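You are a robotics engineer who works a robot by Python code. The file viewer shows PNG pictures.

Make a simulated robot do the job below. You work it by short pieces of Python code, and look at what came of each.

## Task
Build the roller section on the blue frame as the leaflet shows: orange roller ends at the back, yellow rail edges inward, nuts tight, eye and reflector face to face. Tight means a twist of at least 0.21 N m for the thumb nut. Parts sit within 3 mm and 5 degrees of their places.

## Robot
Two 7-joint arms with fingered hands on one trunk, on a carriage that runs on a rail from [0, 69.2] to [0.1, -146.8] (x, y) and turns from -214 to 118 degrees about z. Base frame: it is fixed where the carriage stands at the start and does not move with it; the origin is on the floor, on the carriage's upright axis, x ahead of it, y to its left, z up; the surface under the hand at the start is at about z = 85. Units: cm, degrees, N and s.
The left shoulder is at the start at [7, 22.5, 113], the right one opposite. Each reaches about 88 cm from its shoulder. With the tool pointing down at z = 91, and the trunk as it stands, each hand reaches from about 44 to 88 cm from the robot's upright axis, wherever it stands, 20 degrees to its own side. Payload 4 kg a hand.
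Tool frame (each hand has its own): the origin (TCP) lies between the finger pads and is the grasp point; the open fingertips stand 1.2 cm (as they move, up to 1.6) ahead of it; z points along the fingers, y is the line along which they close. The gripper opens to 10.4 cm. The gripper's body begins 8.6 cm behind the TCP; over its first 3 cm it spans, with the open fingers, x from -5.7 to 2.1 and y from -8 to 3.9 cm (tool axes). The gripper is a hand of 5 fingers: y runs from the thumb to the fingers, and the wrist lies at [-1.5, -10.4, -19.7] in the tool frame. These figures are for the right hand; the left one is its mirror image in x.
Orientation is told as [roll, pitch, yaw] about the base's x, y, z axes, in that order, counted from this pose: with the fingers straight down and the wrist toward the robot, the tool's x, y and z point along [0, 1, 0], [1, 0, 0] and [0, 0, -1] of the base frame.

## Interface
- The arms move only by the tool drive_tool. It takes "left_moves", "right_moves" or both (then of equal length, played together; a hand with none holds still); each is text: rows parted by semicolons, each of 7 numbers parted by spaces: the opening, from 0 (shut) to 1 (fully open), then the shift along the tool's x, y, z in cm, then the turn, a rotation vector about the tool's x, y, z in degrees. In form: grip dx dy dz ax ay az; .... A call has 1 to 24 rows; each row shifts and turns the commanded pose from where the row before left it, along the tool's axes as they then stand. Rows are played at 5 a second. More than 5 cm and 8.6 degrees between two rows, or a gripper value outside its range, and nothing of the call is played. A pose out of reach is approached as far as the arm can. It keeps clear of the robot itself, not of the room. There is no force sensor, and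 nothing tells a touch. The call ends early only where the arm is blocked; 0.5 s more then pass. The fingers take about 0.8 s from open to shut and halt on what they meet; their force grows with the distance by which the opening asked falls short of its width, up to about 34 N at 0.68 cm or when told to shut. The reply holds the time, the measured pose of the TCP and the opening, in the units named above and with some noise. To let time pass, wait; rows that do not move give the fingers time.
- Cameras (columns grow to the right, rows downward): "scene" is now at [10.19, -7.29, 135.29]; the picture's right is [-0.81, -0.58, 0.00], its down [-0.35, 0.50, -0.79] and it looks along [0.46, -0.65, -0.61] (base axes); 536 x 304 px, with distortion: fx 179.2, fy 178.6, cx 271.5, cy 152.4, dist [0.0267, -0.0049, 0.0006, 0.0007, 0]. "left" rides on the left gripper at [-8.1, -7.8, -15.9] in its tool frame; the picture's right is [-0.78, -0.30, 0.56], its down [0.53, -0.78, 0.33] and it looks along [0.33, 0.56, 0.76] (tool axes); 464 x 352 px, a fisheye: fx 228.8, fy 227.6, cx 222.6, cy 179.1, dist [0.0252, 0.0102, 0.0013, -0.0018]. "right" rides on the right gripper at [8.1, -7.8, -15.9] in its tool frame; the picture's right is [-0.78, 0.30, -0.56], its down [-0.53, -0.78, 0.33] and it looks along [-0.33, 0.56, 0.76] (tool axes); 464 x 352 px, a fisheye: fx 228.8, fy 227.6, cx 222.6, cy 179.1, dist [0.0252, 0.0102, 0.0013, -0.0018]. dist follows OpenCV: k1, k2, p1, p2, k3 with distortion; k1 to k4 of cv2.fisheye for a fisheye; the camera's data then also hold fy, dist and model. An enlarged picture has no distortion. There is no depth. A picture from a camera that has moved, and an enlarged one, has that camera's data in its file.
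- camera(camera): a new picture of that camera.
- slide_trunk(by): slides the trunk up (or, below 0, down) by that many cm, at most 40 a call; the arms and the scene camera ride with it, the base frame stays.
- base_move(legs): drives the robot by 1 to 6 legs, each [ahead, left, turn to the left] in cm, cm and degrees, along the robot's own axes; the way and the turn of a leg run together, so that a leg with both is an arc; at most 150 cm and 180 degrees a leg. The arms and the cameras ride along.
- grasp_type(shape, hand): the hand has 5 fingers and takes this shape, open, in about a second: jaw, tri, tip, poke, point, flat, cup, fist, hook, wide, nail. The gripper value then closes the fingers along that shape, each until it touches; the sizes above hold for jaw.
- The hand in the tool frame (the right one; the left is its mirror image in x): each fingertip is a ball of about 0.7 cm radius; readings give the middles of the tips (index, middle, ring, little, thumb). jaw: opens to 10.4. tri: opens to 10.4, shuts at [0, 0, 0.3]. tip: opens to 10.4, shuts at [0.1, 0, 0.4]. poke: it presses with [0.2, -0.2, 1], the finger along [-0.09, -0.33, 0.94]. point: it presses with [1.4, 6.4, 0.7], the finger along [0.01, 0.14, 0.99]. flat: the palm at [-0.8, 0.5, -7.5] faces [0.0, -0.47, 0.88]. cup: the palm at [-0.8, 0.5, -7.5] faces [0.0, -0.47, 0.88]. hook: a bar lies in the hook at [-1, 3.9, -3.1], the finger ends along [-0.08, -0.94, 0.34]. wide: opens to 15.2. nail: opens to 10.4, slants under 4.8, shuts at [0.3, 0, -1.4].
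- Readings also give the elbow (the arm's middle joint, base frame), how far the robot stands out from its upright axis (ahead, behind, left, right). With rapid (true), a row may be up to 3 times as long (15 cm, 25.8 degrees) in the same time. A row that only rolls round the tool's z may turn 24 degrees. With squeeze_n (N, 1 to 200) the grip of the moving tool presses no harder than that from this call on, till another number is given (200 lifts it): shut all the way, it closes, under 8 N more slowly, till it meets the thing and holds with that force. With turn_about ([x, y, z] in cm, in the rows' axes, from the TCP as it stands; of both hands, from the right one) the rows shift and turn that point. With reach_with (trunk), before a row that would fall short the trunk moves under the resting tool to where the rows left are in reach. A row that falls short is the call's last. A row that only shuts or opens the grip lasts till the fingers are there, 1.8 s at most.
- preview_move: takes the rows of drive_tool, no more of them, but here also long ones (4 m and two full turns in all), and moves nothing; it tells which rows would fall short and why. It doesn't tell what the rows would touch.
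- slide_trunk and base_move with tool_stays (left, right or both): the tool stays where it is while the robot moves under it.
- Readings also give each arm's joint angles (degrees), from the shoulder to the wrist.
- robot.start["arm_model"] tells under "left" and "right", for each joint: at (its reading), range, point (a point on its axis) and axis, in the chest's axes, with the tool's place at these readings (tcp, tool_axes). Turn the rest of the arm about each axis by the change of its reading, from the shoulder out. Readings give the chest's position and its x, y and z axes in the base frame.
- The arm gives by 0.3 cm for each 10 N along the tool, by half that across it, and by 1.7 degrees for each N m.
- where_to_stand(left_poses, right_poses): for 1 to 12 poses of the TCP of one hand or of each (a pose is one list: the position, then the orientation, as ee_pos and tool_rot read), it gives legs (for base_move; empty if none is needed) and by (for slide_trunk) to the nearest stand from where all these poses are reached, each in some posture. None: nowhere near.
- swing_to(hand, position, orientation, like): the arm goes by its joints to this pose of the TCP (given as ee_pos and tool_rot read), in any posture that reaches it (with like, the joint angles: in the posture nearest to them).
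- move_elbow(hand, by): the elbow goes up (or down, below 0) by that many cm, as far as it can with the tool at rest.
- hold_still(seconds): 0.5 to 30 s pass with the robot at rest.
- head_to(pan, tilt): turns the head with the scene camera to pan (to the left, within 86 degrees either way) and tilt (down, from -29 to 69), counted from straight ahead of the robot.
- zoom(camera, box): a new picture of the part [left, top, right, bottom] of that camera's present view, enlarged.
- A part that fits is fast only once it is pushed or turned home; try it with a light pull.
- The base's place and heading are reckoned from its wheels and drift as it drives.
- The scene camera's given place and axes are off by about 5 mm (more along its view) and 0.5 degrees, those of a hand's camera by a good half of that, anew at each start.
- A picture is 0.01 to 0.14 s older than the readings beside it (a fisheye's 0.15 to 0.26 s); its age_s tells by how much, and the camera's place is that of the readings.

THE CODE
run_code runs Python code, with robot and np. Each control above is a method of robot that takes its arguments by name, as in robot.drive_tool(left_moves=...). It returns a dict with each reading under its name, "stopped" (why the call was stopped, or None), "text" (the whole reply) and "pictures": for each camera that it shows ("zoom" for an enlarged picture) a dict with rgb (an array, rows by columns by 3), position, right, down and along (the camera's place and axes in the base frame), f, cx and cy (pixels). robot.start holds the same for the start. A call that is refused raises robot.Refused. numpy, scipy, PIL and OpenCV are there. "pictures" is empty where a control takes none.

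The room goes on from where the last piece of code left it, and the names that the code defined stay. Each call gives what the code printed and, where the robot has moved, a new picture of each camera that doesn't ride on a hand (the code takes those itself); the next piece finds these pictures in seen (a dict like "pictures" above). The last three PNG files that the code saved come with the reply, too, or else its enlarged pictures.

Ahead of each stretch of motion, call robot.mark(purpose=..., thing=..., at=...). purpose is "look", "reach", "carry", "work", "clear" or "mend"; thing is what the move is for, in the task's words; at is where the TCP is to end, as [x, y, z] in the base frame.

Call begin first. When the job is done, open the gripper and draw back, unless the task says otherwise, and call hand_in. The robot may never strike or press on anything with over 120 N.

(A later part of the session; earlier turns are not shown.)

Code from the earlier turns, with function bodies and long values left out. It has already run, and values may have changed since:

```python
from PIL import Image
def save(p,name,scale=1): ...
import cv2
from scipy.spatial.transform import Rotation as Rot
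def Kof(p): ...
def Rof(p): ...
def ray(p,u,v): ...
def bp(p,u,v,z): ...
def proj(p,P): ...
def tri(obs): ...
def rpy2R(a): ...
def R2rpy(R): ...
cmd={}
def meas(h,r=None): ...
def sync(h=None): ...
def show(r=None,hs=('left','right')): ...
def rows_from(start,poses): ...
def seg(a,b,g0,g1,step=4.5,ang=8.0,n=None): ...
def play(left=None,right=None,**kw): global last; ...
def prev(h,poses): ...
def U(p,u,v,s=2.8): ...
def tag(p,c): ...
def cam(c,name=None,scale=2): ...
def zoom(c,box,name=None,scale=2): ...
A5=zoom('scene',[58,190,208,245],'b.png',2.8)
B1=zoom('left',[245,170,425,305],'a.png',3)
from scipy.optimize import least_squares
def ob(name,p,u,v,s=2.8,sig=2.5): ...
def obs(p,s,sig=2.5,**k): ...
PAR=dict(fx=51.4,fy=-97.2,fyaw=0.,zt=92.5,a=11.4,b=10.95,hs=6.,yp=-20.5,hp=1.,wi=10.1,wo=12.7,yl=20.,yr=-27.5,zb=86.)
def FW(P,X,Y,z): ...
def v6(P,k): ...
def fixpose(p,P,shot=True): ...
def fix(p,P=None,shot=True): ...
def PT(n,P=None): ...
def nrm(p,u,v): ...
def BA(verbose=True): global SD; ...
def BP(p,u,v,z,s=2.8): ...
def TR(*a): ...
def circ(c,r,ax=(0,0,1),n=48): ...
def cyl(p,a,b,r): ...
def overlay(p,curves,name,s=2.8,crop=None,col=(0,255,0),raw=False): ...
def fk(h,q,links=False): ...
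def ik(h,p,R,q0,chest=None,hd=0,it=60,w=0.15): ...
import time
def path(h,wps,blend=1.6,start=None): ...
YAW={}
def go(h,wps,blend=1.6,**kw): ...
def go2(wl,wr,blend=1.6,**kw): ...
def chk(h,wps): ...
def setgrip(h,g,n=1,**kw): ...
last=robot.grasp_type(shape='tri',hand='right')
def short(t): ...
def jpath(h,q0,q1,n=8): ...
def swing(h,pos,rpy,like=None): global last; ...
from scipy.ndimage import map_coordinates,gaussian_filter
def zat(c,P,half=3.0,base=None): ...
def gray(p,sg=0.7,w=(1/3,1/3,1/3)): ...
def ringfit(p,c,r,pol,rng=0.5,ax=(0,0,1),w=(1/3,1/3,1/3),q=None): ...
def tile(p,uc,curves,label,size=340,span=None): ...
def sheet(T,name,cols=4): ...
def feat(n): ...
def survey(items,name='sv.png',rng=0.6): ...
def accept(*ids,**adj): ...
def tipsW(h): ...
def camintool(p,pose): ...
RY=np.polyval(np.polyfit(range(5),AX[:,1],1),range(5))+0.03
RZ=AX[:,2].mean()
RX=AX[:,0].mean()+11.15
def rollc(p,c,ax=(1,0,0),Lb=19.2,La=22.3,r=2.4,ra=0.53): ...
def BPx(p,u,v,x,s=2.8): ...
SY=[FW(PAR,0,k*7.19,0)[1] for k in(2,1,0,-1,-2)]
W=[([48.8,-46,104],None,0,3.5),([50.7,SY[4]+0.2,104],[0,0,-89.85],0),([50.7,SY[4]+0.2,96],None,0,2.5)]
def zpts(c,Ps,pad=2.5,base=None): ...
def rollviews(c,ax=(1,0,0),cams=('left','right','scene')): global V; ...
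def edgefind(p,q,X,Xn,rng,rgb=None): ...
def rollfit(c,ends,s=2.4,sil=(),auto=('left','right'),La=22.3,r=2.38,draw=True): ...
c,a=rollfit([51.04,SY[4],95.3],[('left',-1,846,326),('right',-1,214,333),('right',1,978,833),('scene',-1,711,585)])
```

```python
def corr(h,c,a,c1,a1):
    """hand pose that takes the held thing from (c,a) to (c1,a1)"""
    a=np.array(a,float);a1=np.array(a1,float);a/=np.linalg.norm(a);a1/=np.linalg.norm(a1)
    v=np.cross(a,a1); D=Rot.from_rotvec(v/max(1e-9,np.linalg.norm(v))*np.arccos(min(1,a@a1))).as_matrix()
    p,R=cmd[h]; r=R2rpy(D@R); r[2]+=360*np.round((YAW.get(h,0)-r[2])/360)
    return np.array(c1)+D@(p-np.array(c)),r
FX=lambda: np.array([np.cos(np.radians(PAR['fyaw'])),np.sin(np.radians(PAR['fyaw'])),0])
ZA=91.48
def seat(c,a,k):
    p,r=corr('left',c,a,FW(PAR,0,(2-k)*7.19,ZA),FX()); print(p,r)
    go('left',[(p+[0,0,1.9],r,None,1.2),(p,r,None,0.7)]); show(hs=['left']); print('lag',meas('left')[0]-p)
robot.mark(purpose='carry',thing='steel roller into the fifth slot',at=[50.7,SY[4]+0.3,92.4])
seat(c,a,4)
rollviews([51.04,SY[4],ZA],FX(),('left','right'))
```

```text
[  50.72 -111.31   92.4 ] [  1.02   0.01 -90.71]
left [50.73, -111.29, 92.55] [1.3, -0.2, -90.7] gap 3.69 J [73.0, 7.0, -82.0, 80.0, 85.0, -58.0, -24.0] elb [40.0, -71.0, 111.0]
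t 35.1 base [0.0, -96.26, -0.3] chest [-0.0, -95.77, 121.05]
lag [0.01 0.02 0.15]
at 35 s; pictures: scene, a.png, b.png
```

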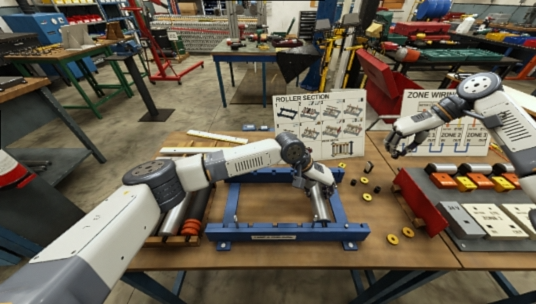

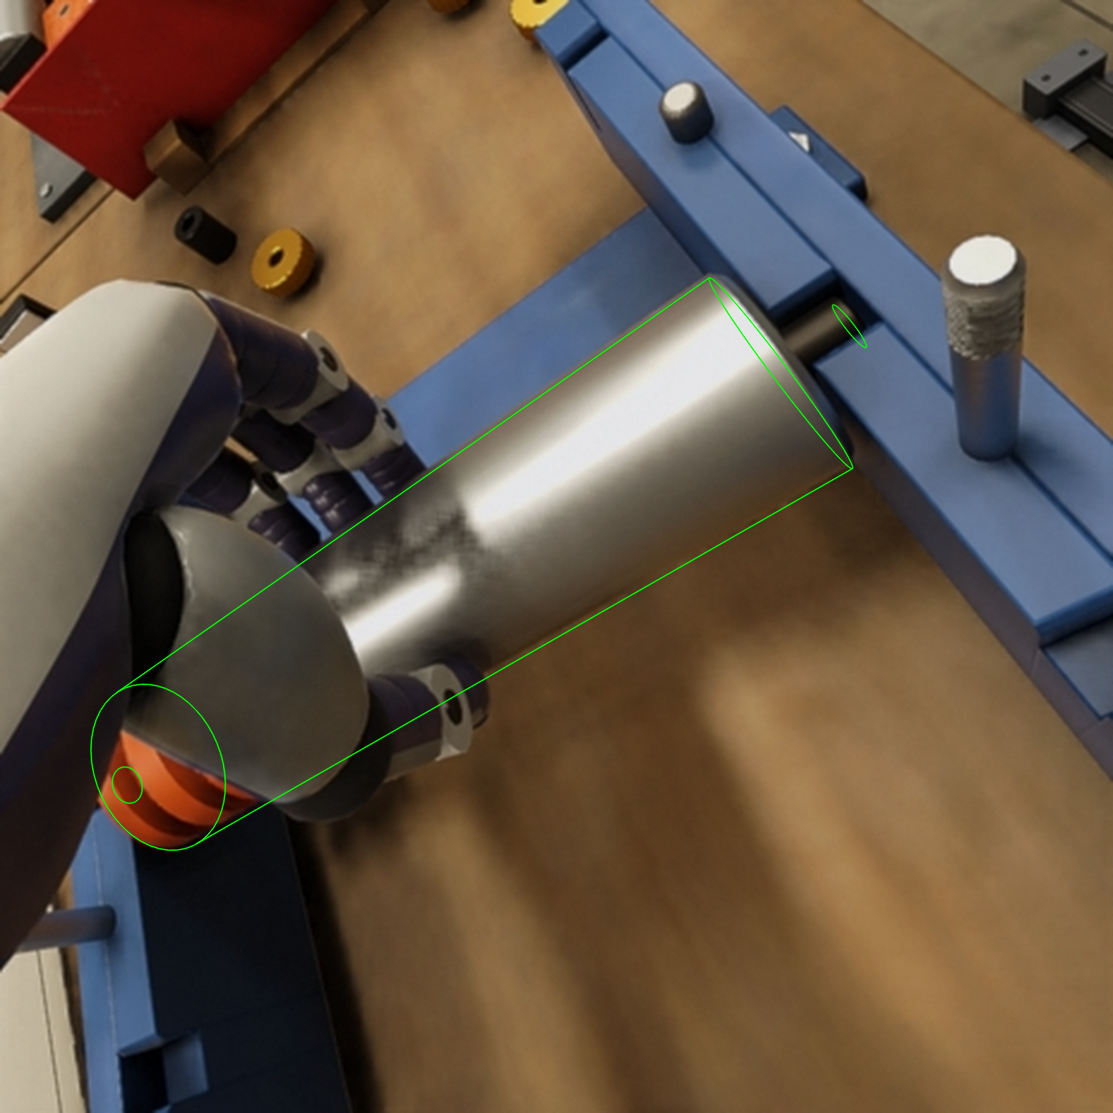

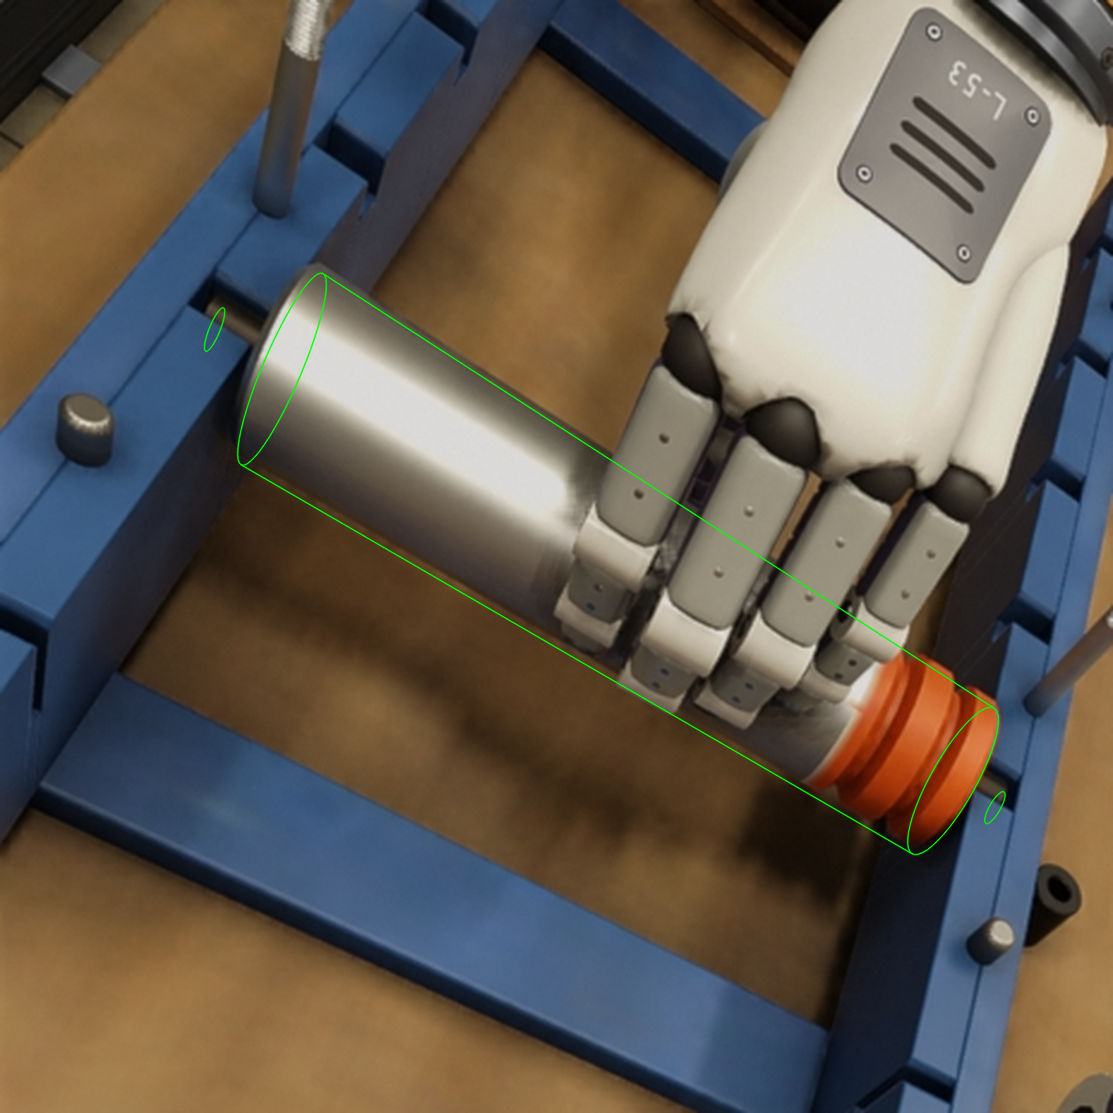

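```python
def rgrasp(i,yaw,tilt=-12,dy=-0.28):
    r=[0,tilt,yaw]; return np.array([RX,RY[i],RZ])+rpy2R(r)@np.array([-0.35,dy,-0.2]),r
def release_to(i,yaw,tilt=-12,dy=-0.28,name='roller'):
    p0=cmd['left'][0].copy()
    robot.mark(purpose='clear',thing='seated roller',at=list(p0+[0,0,9]))
    setgrip('left',0.54)
    p,r=rgrasp(i,yaw,tilt,dy)
    robot.mark(purpose='reach',thing=name,at=list(p))
    W=[(p0+[0,0,4],None,0.54,2.5),([p0[0],p0[1]+1,101],None,0.54,3.5),([p[0],p[1],98],r,0.54),(p+[0,0,3.5],r,0.54,3),(p,r,0.54,1.6)]
    print(short(chk('left',W))); go('left',W); show(hs=['left']); print('lag',meas('left')[0]-p,last['left_fingertips'])
release_to(1,-89.85,name='second steel roller')
p=cam('left'); overlay(p,sum([rollc(p,[RX,y,RZ],(1,0.0025,0)) for y in RY[1:3]],[]),'a.png',2)
```

```text
every row is in reach
left [48.58, -51.45, 88.7] [-0.2, -12.2, -90.0] gap 5.67 J [53.0, 68.0, -63.0, 63.0, 130.0, -87.0, -104.0] elb [20.0, -43.0, 113.0]
t 41.3 base [0.0, -96.26, -0.3] chest [-0.07, -95.75, 120.76]
lag [-0.01 -0.05  0.17] [[-0.6, 3.48, 0.5], [1.12, 3.52, 0.45], [2.82, 3.6, 0.01], [4.18, 3.72, -1.19], [0.03, -3.56, 0.3]]
at 41 s; pictures: scene, a.png
```

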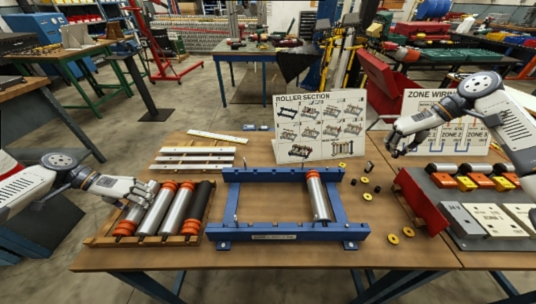

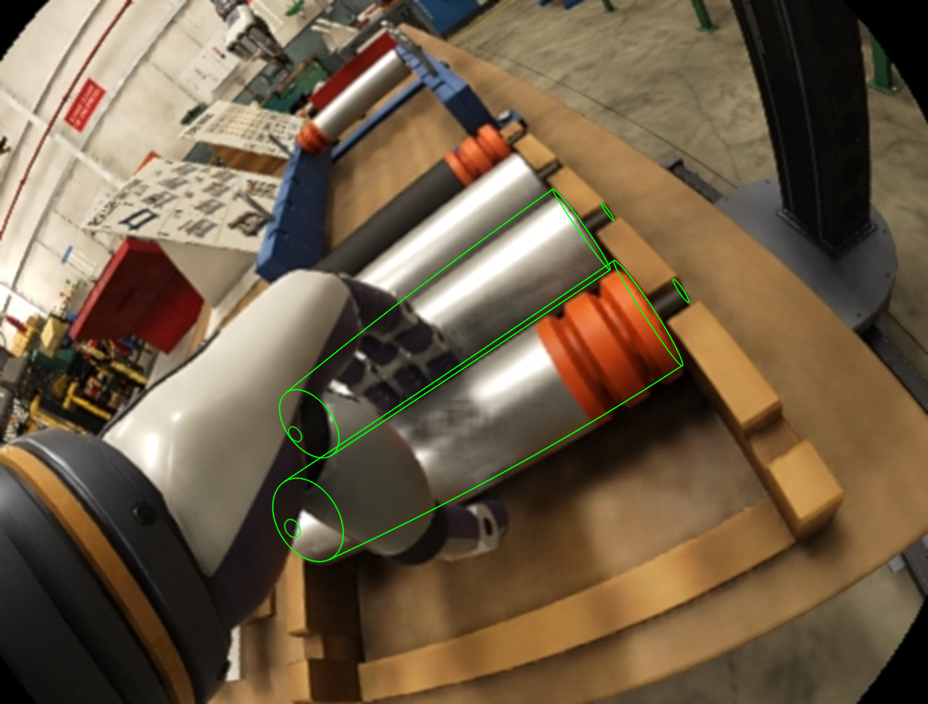

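```python
def rhover(k,yaw,z=95.3):
    r=[0,0,yaw]; return FW(PAR,0,(2-k)*7.19,z)+rpy2R(r)@np.array([-0.35,-0.25,-0.35]),r
def carry(k,yaw,name,do=True):
    p0=cmd['left'][0].copy(); p,r=rhover(k,yaw)
    W=[(p0+[0,0,3],None,0,1.5),([p0[0],p0[1],100],None,0,3.5),([p[0],p[1],103],r,0),(p,r,0,2.5)]
    if abs(yaw-YAW['left'])<90: W[1]=([p0[0],p0[1]-1,103.5],None,0,3.5)
    t=short(chk('left',W)); print(t)
    if not do or 'every row' not in t: return W
    robot.mark(purpose='reach',thing=name,at=list(p0)); setgrip('left',0,squeeze_n=200); print(last['left_finger_gap'],last['left_fingertips'])
    robot.mark(purpose='carry',thing=name,at=list(p)); go('left',W); show(); print(last['left_fingertips'])
W=carry(0,90.15,'second steel roller',do=False)
for p,R,g in path('left',W)[::3]: print(p,R2rpy(R))
```

```text
every row is in reach
[ 48.59 -51.4   89.  ] [ -0.   -12.   -89.85]
[ 48.59 -51.4   95.52] [ -0.   -12.   -89.85]
[ 48.8  -53.75 100.22] [ -0.   -11.11 -76.49]
[ 49.16 -57.91 100.62] [ -0.    -9.54 -52.91]
[ 49.52 -62.06 101.01] [ -0.    -7.97 -29.33]
[ 49.88 -66.21 101.4 ] [-0.   -6.39 -5.75]
[ 50.24 -70.37 101.79] [-0.   -4.82 17.83]
[ 50.61 -74.52 102.19] [ 0.   -3.25 41.4 ]
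[ 50.97 -78.67 102.58] [ 0.   -1.68 64.98]
[ 51.31 -82.66 102.65] [-0.   -0.17 87.59]
[ 51.35 -83.11  96.43] [ 0.    0.   90.15]
at 41 s; pictures: scene
```

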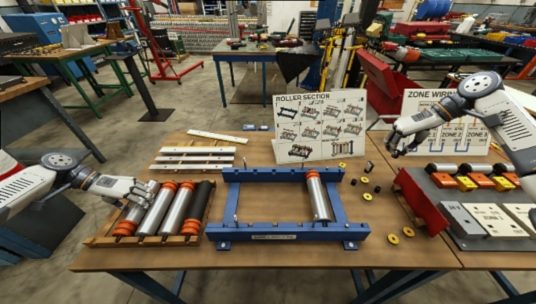

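```python
carry(0,90.15,'second steel roller')
```

```text
every row is in reach
3.84 [[-0.52, 3.05, 0.42], [1.07, 3.14, 0.32], [2.8, 3.07, 0.02], [4.32, 2.64, -1.21], [0.02, -2.5, 0.25]]
left [51.57, -82.97, 95.5] [-0.2, 0.0, 89.9] gap 3.71 J [103.0, 16.0, -116.0, 95.0, 91.0, -103.0, 165.0] elb [40.0, -66.0, 127.0]
right [58.09, -136.08, 105.19] [0.2, 0.3, 80.1] gap 1.02 J [70.0, 54.0, -45.0, 63.0, 102.0, -100.0, -70.0] elb [27.0, -145.0, 115.0]
t 50.9 base [0.0, -96.26, -0.3] chest [0.03, -95.73, 120.83]
[[-0.64, 2.93, 0.4], [1.27, 3.07, 0.46], [2.76, 3.0, 0.09], [4.13, 2.59, -1.17], [0.01, -2.55, 0.31]]
at 51 s; pictures: scene
```

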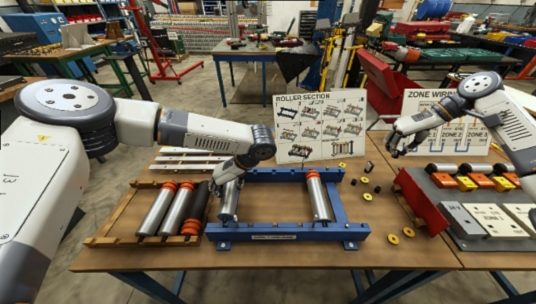

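```python
rollviews([51.04,SY[0],95.3])
```

```text
at 51 s; pictures: a.png, b.png, c.png
```

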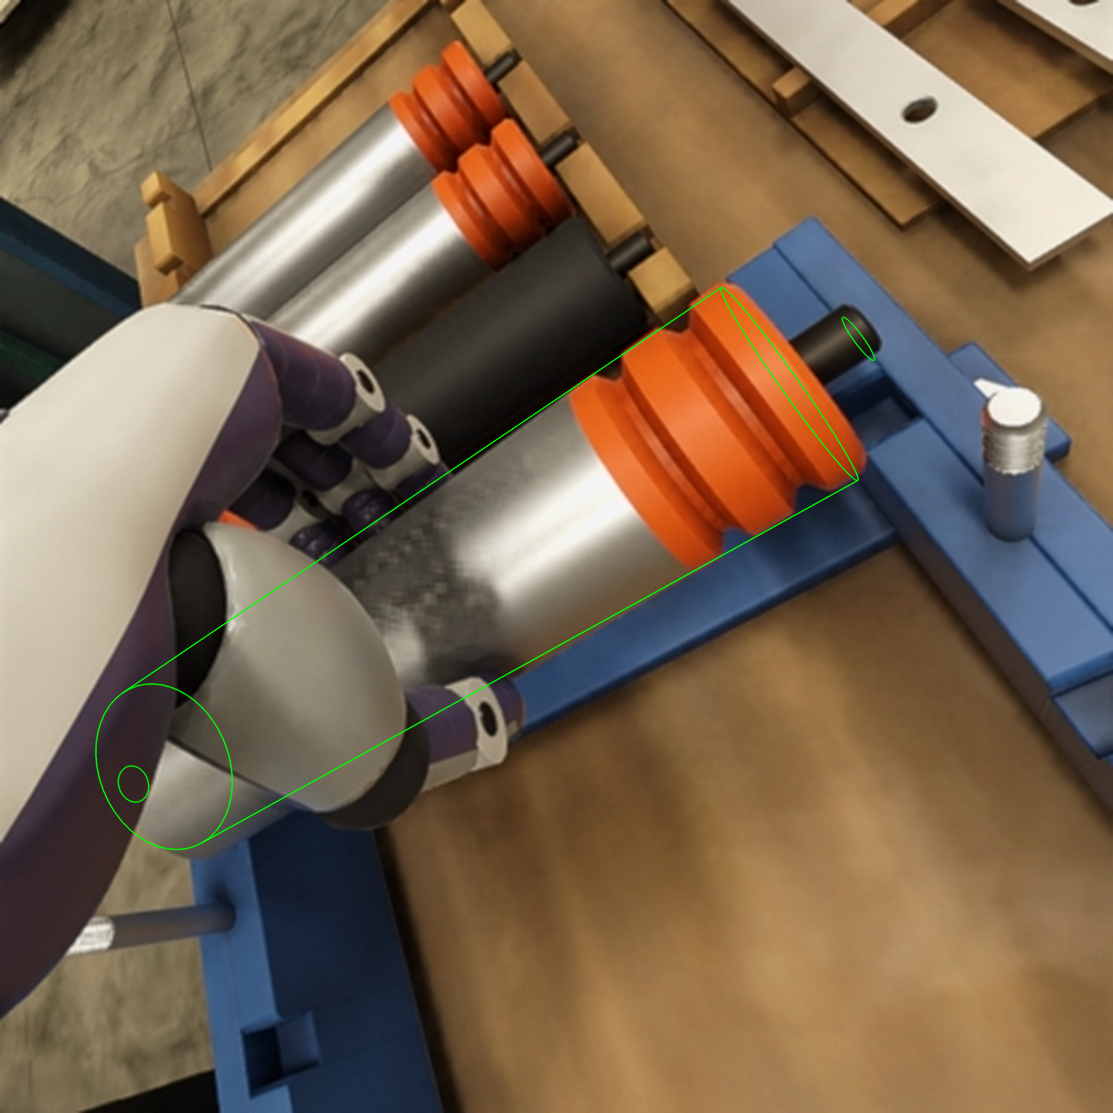

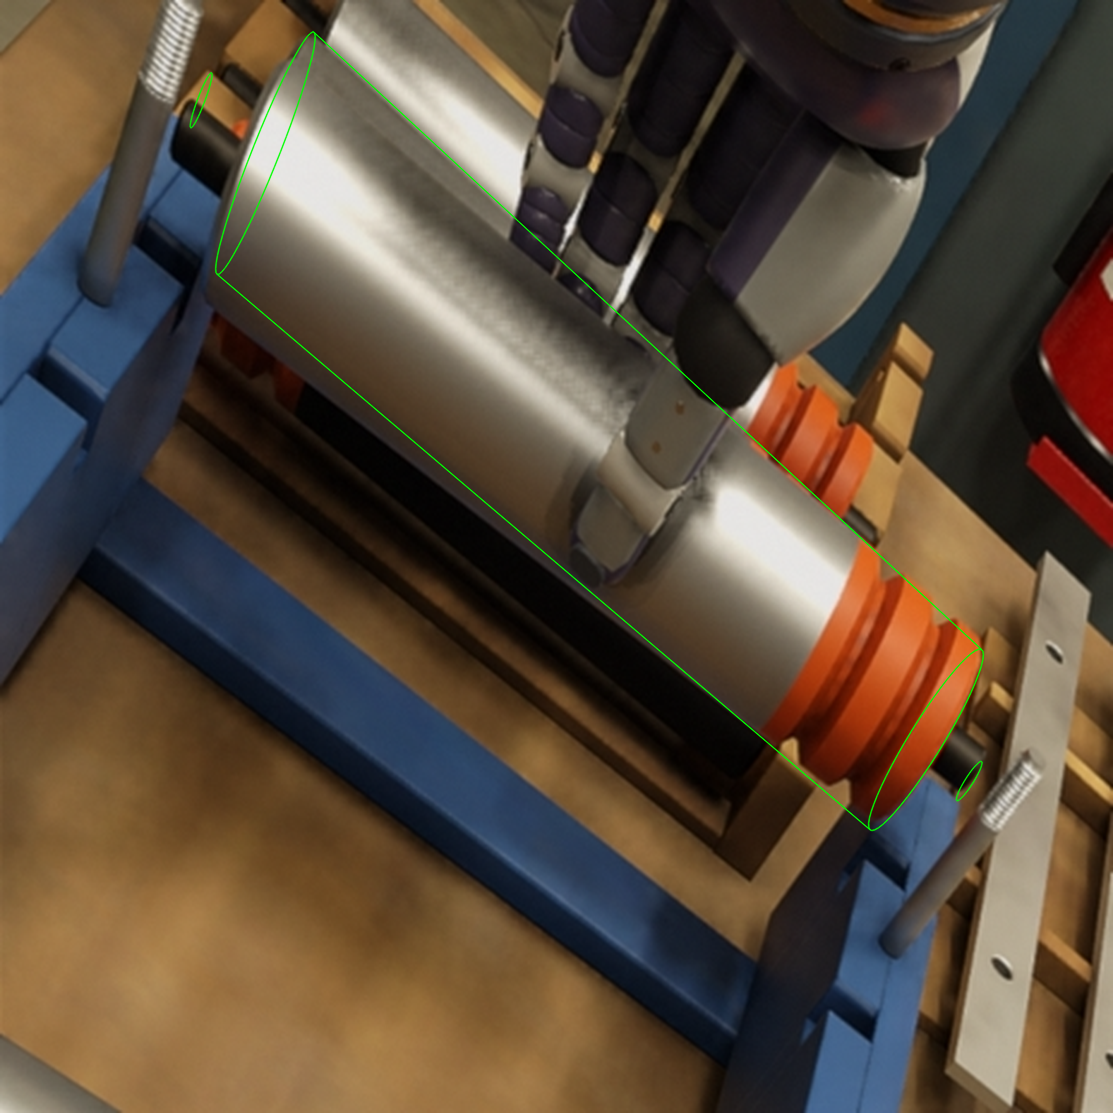

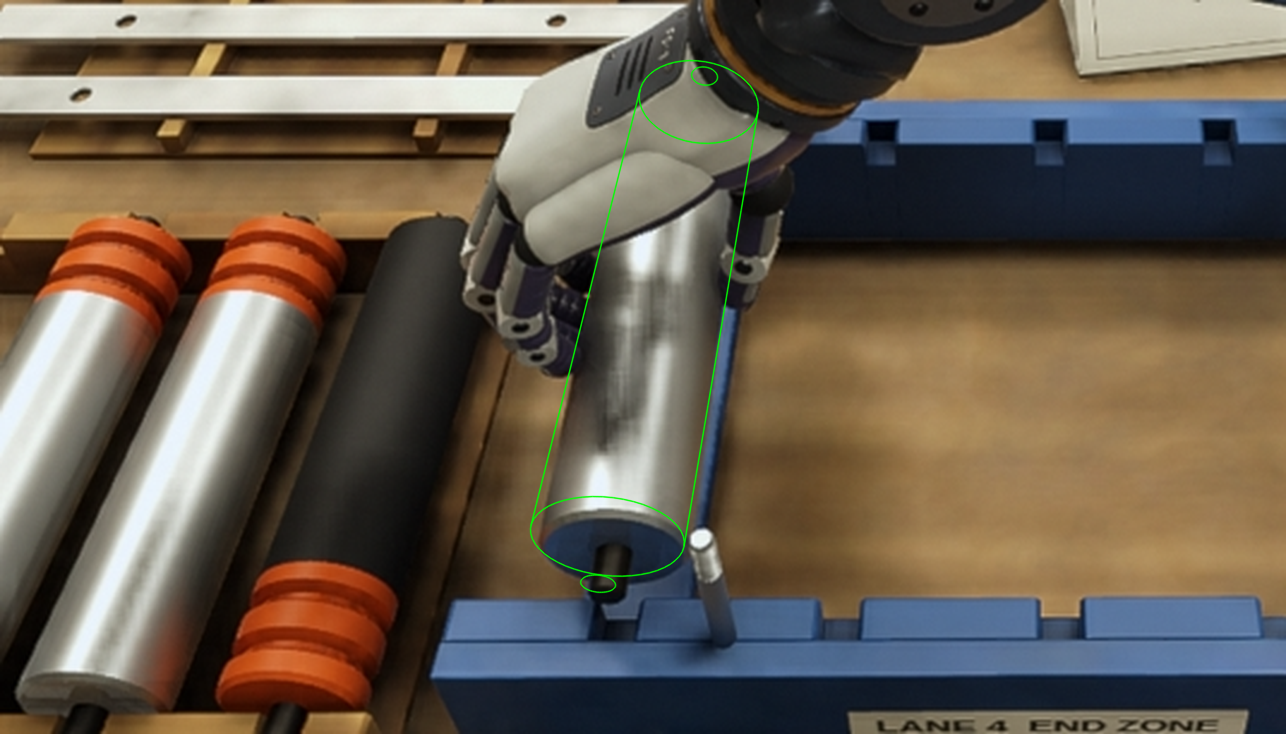

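```python
obs(V['left'],2.4,2,sBL=(1014,406),k1R=(919,109),cBLo=(811,215))
obs(V['scene'],2.4,2,sFL=(702,539),cFLo=(431,677),k1L=(81,94),k2R=(556,20))
obs(V['right'],2.4,2,k1R=(1002,967),k1L=(1054,652))
t0=time.time(); BA(); print(time.time()-t0)
c,a=rollfit([51.04,SY[0],95.3],[('left',1,866,329),('right',-1,184,130),('right',1,972,762),('scene',-1,608,594)])
```

```text
rms cm 0.035 chi 0.5
  big cFLi left 1 [ 0.11 -0.11] [ 2.89 -2.7 ]
scene [ 0.02 -0.22  0.72 -0.86  0.24 -0.22] +- [0.09 0.17 0.14 0.06 0.08 0.07]
left [-0.17  0.11  0.19  0.08  0.19  0.01] +- [0.12 0.09 0.16 0.09 0.09 0.09]
right [-0.1   0.23 -0.42  0.35  0.24  0.01] +- [0.13 0.1  0.16 0.08 0.08 0.08]
{'fx': (51.09, 0.05), 'fy': (-97.3, 0.05), 'fyaw': (0.09, 0.07), 'zt': (92.28, 0.2), 'a': (11.4, 0.02), 'b': (10.79, 0.02), 'hs': (6.11, 0.02), 'yp': (-20.38, 0.03), 'hp': (1.13, 0.03), 'wi': (10.11, 0.02), 'wo': (12.66, 0.02), 'yl': (19.83, 0.03), 'yr': (-27.05, 0.04), 'zb': (86.11, 0.21), 'zsp': (87.33, 0.21), 'zbo': (86.54, 0.2), 'zk': (87.14, 0.21), 'zr1': (87.84, 0.23), 'znut': (86.36, 0.21), 'zr2': (86.04, 0.24)}
2.300934314727783
centre [ 51.07 -82.87  95.08] yaw 1.19 pitch(back up) 2.21 ends [ 39.93 -83.1   94.65] [ 62.21 -82.63  95.51] res [0.11, 0.05, 0.11, 0.02]
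at 51 s; pictures: fit.png
```

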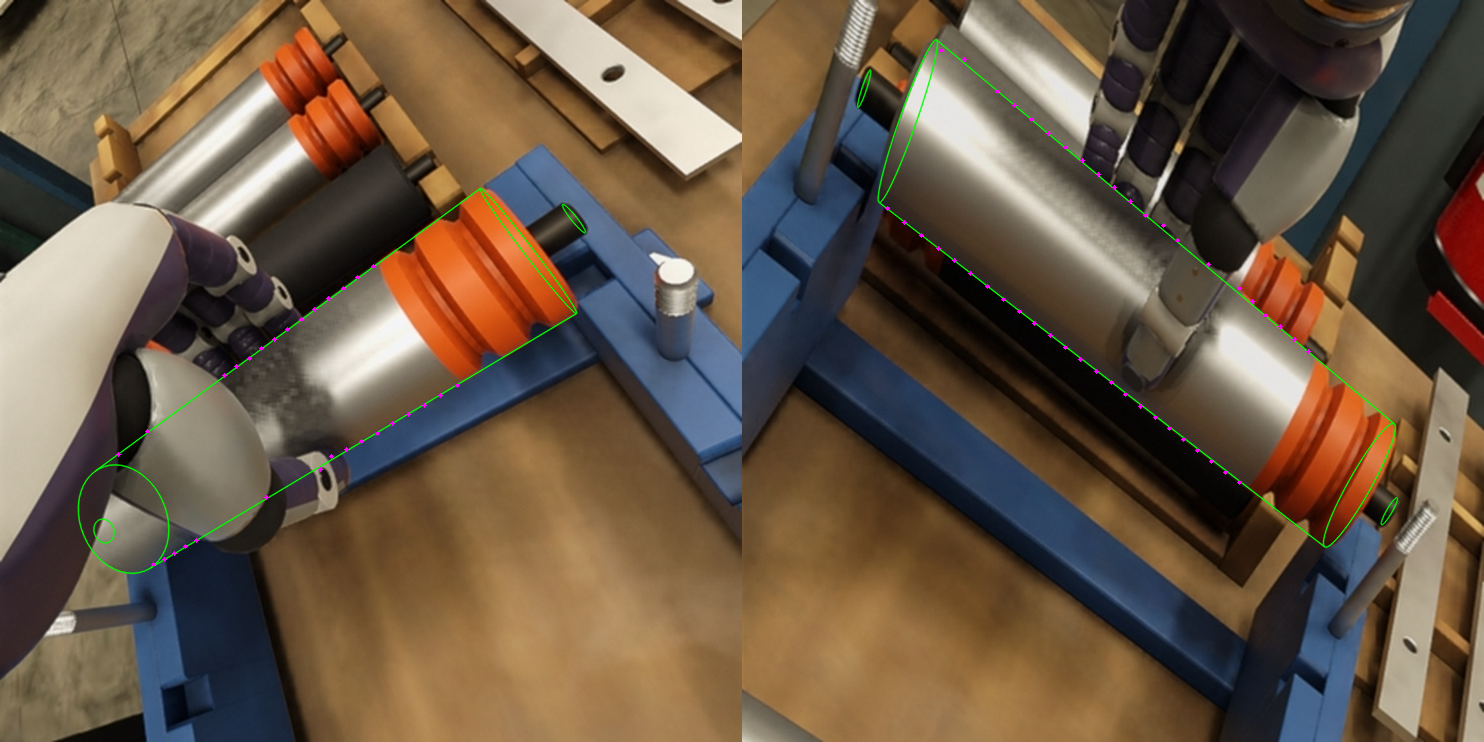

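```python
SY=[FW(PAR,0,k*7.19,0)[1] for k in(2,1,0,-1,-2)]
robot.mark(purpose='carry',thing='steel roller into the first slot',at=[51.4,SY[0]-0.3,92])
seat(c,a,0)
def ends_sheet(k,cams=('left','right')):
    T=[]
    for cn in cams:
        b=cam(cn)
        for sx in(-1,1):
            X=FW(PAR,sx*10.7,(2-k)*7.19,ZA); p=zat(cn,X,3,b)
            if p is None: continue
            q=fix(p); C=proj(q,circ(FW(PAR,sx*11.15,(2-k)*7.19,ZA),0.53,FX(),20)); px=np.linalg.norm(proj(q,X+Rof(q)[:,0])-proj(q,X))
            T.append(tile(p,proj(q,X)[0],[np.repeat(C,2,0)],cn+(' F' if sx<0 else ' B'),span=5*px))
    sheet(T,'sv.png')
ends_sheet(0,('left','right','scene'))
```

```text
[ 51.37 -83.16  92.04] [ 2.2   0.02 89.05]
left [51.43, -83.03, 92.2] [1.9, -0.1, 89.0] gap 3.71 J [99.0, 15.0, -118.0, 92.0, 90.0, -100.0, 163.0] elb [40.0, -66.0, 126.0]
t 52.4 base [0.0, -96.26, -0.3] chest [0.01, -95.72, 120.88]
lag [0.06 0.13 0.16]
at 52 s; pictures: scene, sv.png
```

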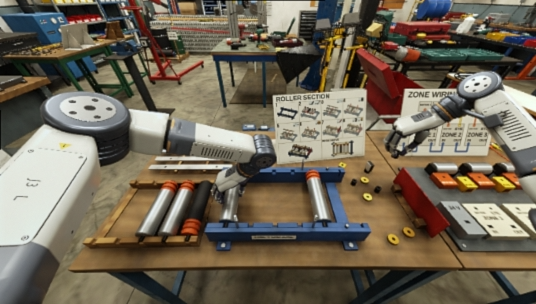

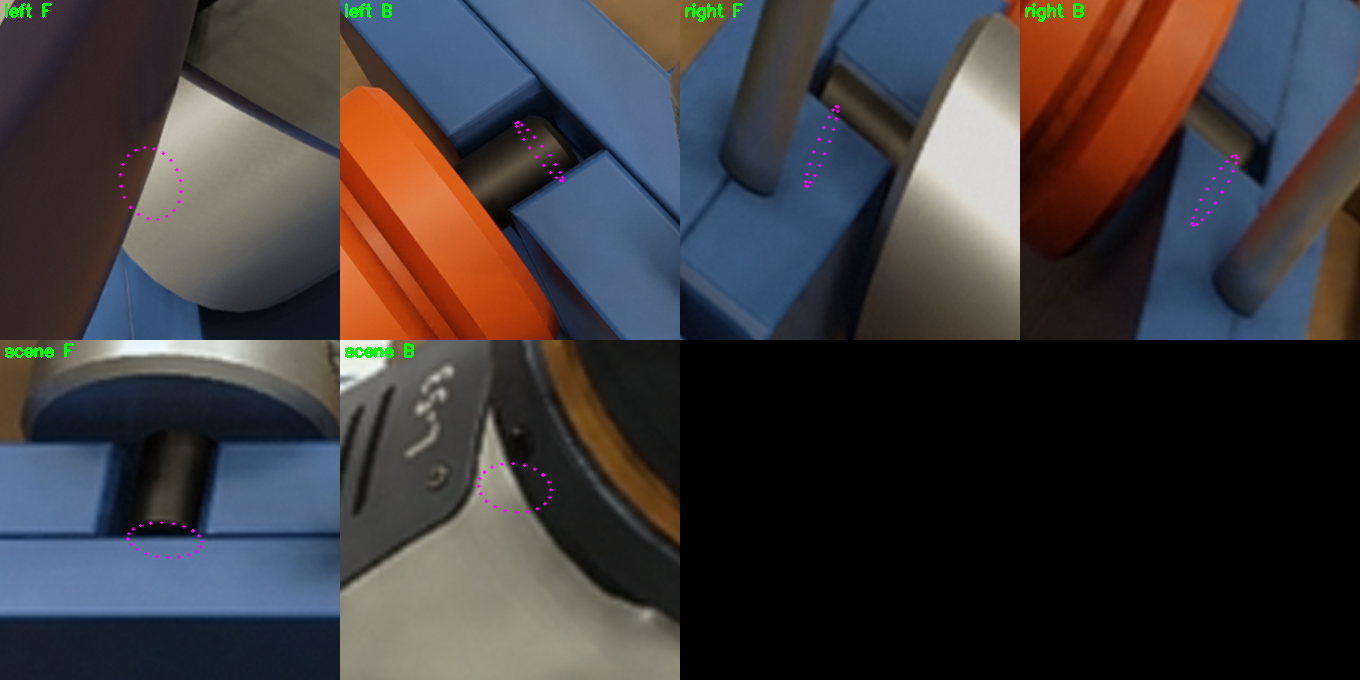

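```python
ends_sheet(4,('right','scene'))
p=zpts('right',[FW(PAR,-12,14.4,90),FW(PAR,12,14.4,94),FW(PAR,-12,10,98),FW(PAR,12,10,92)],2)
overlay(p,rollc(p,FW(PAR,0,14.38,ZA),FX())+[circ(FW(PAR,sx*PAR['a'],PAR['b'],z),0.4) for sx in(1,-1) for z in(PAR['zt'],PAR['zt']+6.0)],'a.png',2.4)
```

```text
at 52 s; pictures: sv.png, a.png
```

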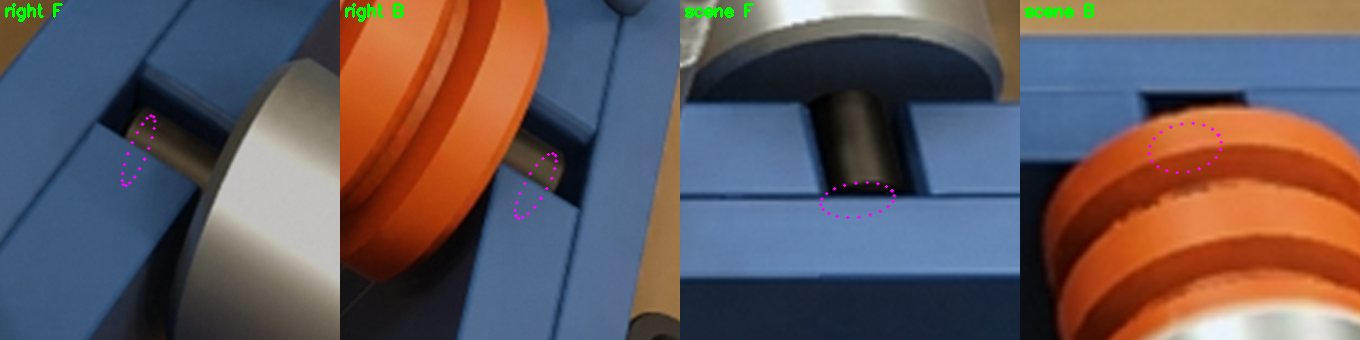

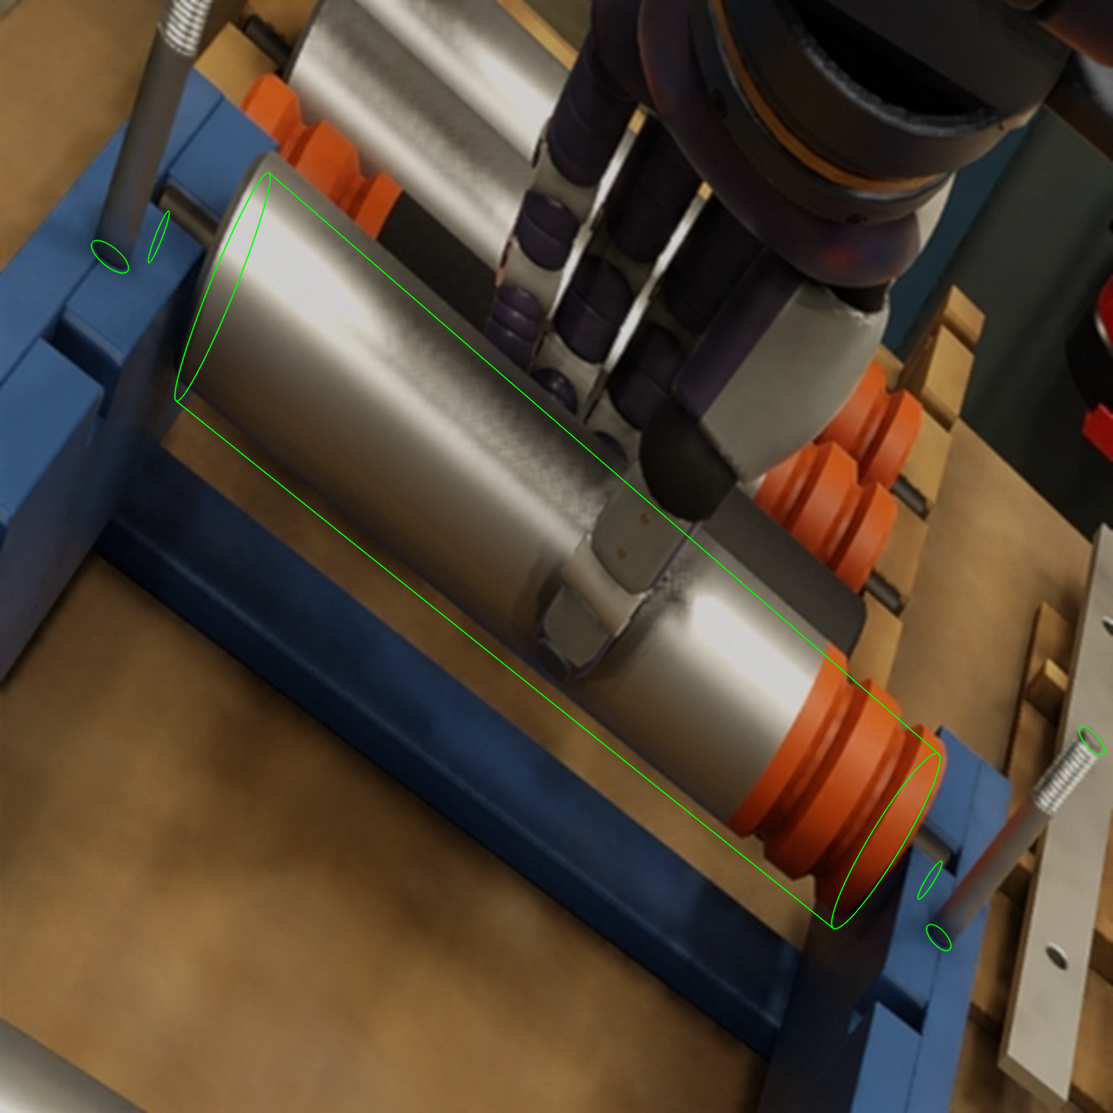

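```python
ZA=91.45
AX=np.array([TR((A5,*a,2.8),(B1,*b,3))[0] for a,b in zip([(152,534),(415,532),(675,531),(935,529),(1193,527)],[(160,816),(333,738),(535,650),(756,551),(1015,441)])])
RY=np.polyval(np.polyfit(range(5),AX[:,1],1),range(5))+0.03; RZ=AX[:,2].mean(); RX=AX[:,0].mean()+11.15; print(RX,RY,RZ)
p,r=rgrasp(4,90.1,-10); p0=cmd['left'][0].copy()
W=[(p0+[0,0,5.2],None,0.54,2.5),([p[0],p[1],p0[2]+5.2],r,0.54,3.5),(p+[0,0,3.5],r,0.54,3),(p,r,0.54,1.6)]
print(chk('left',W))
```

```text
49.03988453124098 [-45.13 -51.74 -58.35 -64.96 -71.57] 88.38562044584825
every row is in reach
left fingertips at the last pose, as now bent (base frame): [[50.1, -68.8, 88.6], [48.3, -68.8, 88.6], [46.7, -68.8, 88.9], [45.3, -69.4, 90.2], [49.5, -74.3, 87.8]]
at 52 s; pictures: scene
```

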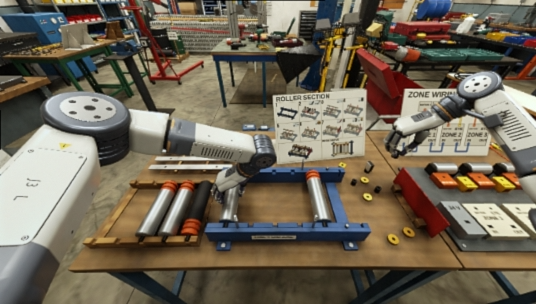

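```python
robot.mark(purpose='clear',thing='seated roller',at=list(p0+[0,0,5.2])); setgrip('left',0.54)
robot.mark(purpose='reach',thing='black roller',at=list(p))
go('left',W); show(hs=['left']); print('lag',meas('left')[0]-p,last['left_fingertips'])
q=cam('left'); overlay(q,sum([rollc(q,[RX,y,RZ],(1,0.0025,0)) for y in RY[3:]],[]),'a.png',2)
W=carry(2,-89.9,'black roller',do=False)
for p_,R,g in path('left',W)[::3]: print(p_,R2rpy(R))
```

```text
left [49.52, -71.75, 88.56] [0.2, -10.3, 89.8] gap 5.62 J [100.0, 23.0, -130.0, 101.0, 81.0, -99.0, 166.0] elb [39.0, -62.0, 125.0]
t 56.3 base [0.0, -96.27, -0.3] chest [-0.04, -95.92, 120.86]
lag [0.13 0.13 0.03] [[-0.61, 3.49, 0.37], [1.14, 3.51, 0.47], [2.73, 3.57, 0.04], [4.18, 3.78, -1.22], [0.07, -3.68, 0.28]]
every row is in reach
[ 49.39 -71.88  89.  ] [  0.  -10.   90.1]
[ 49.39 -71.88  95.51] [  0.  -10.   90.1]
[ 49.49 -73.74 100.22] [ 0.   -9.26 76.76]
[ 49.67 -77.04 100.62] [ 0.   -7.95 53.17]
[ 49.85 -80.34 101.01] [ 0.   -6.64 29.59]
[ 50.02 -83.64 101.4 ] [ 0.   -5.33  6.01]
[ 50.2  -86.93 101.79] [  0.    -4.02 -17.58]
[ 50.38 -90.23 102.19] [  0.    -2.71 -41.16]
[ 50.55 -93.53 102.58] [  0.    -1.4  -64.75]
[ 50.72 -96.69 102.65] [ -0.    -0.14 -87.35]
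[ 50.74 -97.05  96.43] [  0.    0.  -89.9]
at 56 s; pictures: scene, a.png
```

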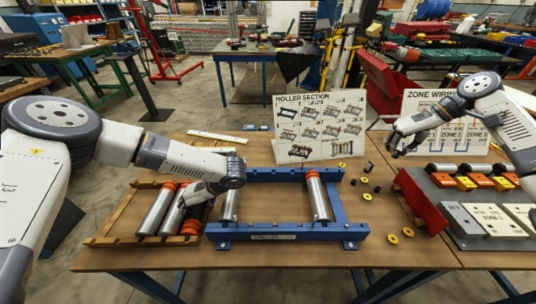

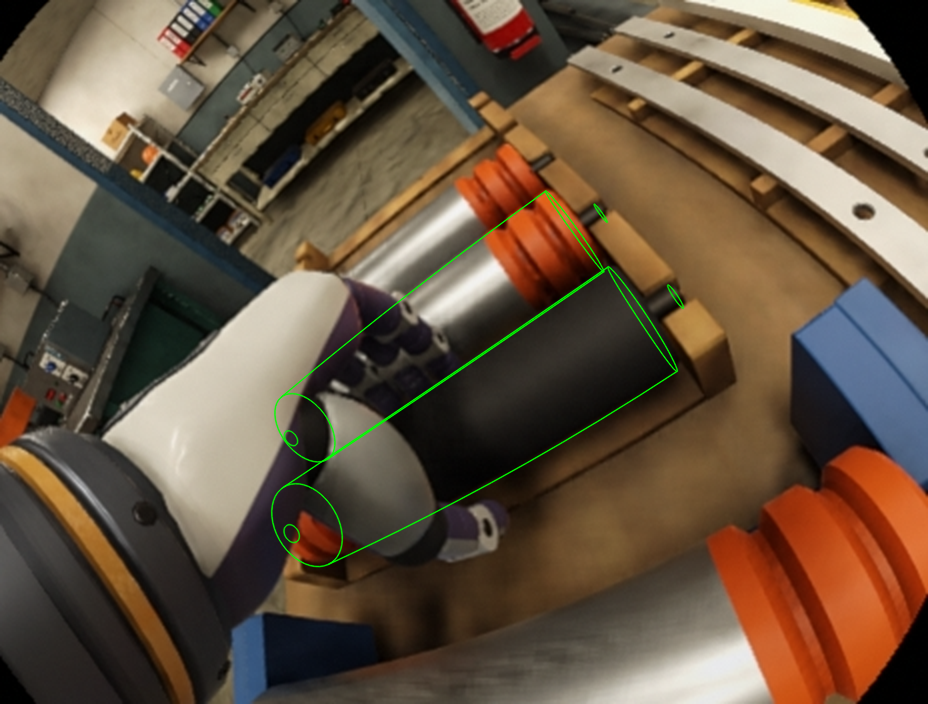

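```python
p0=cmd['left'][0].copy()
setgrip('left',0,squeeze_n=200); print(last['left_finger_gap'],last['left_fingertips'])
p,r=rhover(2,-89.9)
robot.mark(purpose='carry',thing='black roller',at=list(p))
go('left',[(p0+[0,0,3.5],None,0,1.3)]); show(hs=['left']); print(last['left_fingertips'])
q=cam('left'); overlay(q,rollc(q,[RX,RY[4],RZ+3.5],(1,0.0025,0)),'a.png',2)
```

```text
4.0 [[-0.56, 3.19, 0.47], [1.1, 3.29, 0.44], [2.79, 3.29, 0.05], [4.31, 3.03, -1.24], [0.03, -2.34, 0.3]]
left [49.51, -71.77, 92.14] [0.0, -9.9, 90.1] gap 3.7 J [104.0, 25.0, -128.0, 104.0, 84.0, -101.0, 166.0] elb [38.0, -61.0, 128.0]
t 59.5 base [0.0, -96.26, -0.3] chest [0.11, -95.8, 120.89]
[[-0.59, 3.13, 0.35], [1.13, 3.03, 0.44], [2.88, 3.14, 0.01], [4.18, 2.75, -1.17], [-0.09, -2.5, 0.34]]
at 60 s; pictures: scene, a.png
```

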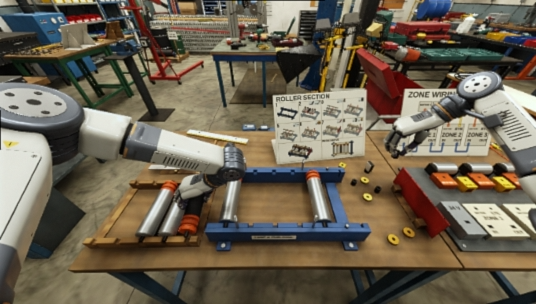

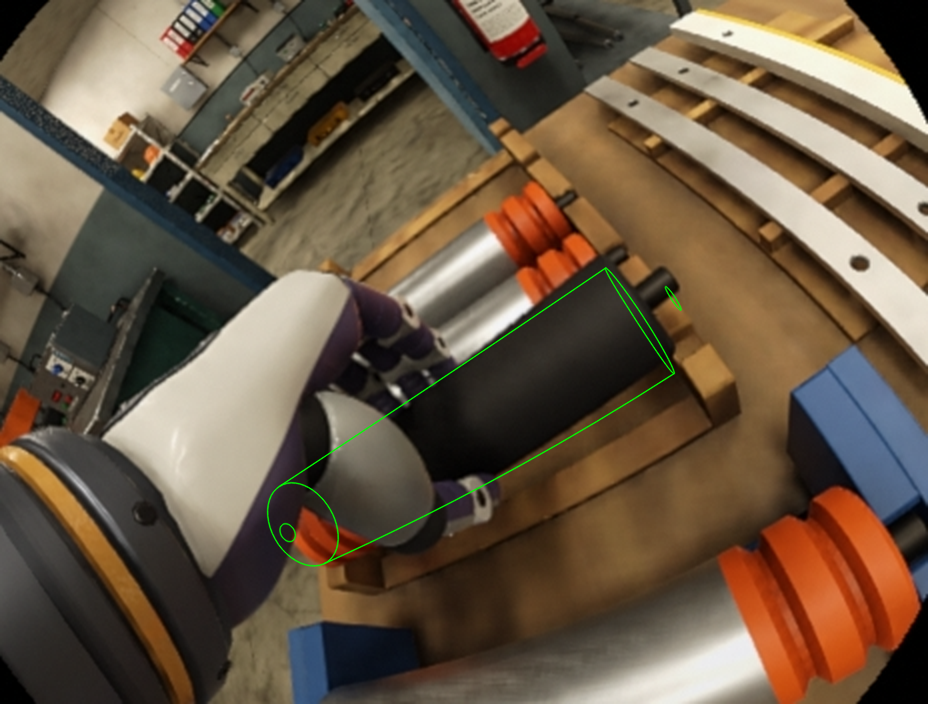

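```python
W=[([p0[0],p0[1],103],None,0,3.5),([p[0],p[1],104],r,0),(p,r,0,2.5)]
t=short(chk('left',W)); print(t)
if 'every row' in t: go('left',W); show(); print(last['left_fingertips'])
```

```text
every row is in reach
left [50.69, -96.94, 95.39] [-0.2, 0.3, -90.1] gap 3.61 J [96.0, 28.0, -108.0, 96.0, 115.0, -42.0, -35.0] elb [38.0, -59.0, 124.0]
right [58.09, -136.27, 105.04] [0.2, 0.3, 80.1] gap 1.04 J [70.0, 54.0, -45.0, 63.0, 102.0, -100.0, -70.0] elb [27.0, -145.0, 115.0]
t 67.5 base [0.0, -96.26, -0.3] chest [0.16, -95.71, 121.16]
[[-0.59, 3.13, 0.35], [1.02, 3.23, 0.32], [2.84, 3.1, -0.01], [4.17, 2.75, -1.21], [0.07, -2.43, 0.31]]
at 67 s; pictures: scene
```

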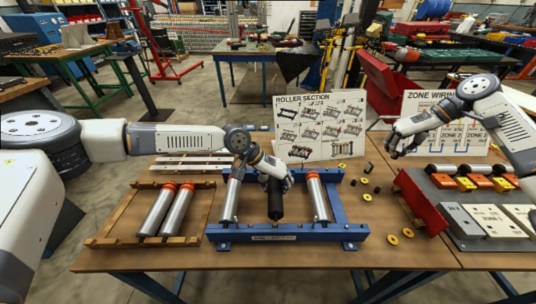

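```python
def rollviews(c,ax=(1,0,0),cams=('left','right','scene')):
    global V
    c=np.array(c,float); ax=np.array(ax,float); V={}
    for k,n in zip(cams,('a.png','b.png','c.png')):
        V[k]=zpts(k,[c-ax*11.5,c+ax*11.5,c-ax*11.5-[0,0,3.5],c+ax*11.5-[0,0,3.5]],3)
        overlay(V[k],rollc(V[k],c,ax),n,2)
rollviews([51.09,SY[2],95.3])
```

```text
at 67 s; pictures: a.png, b.png, c.png
```

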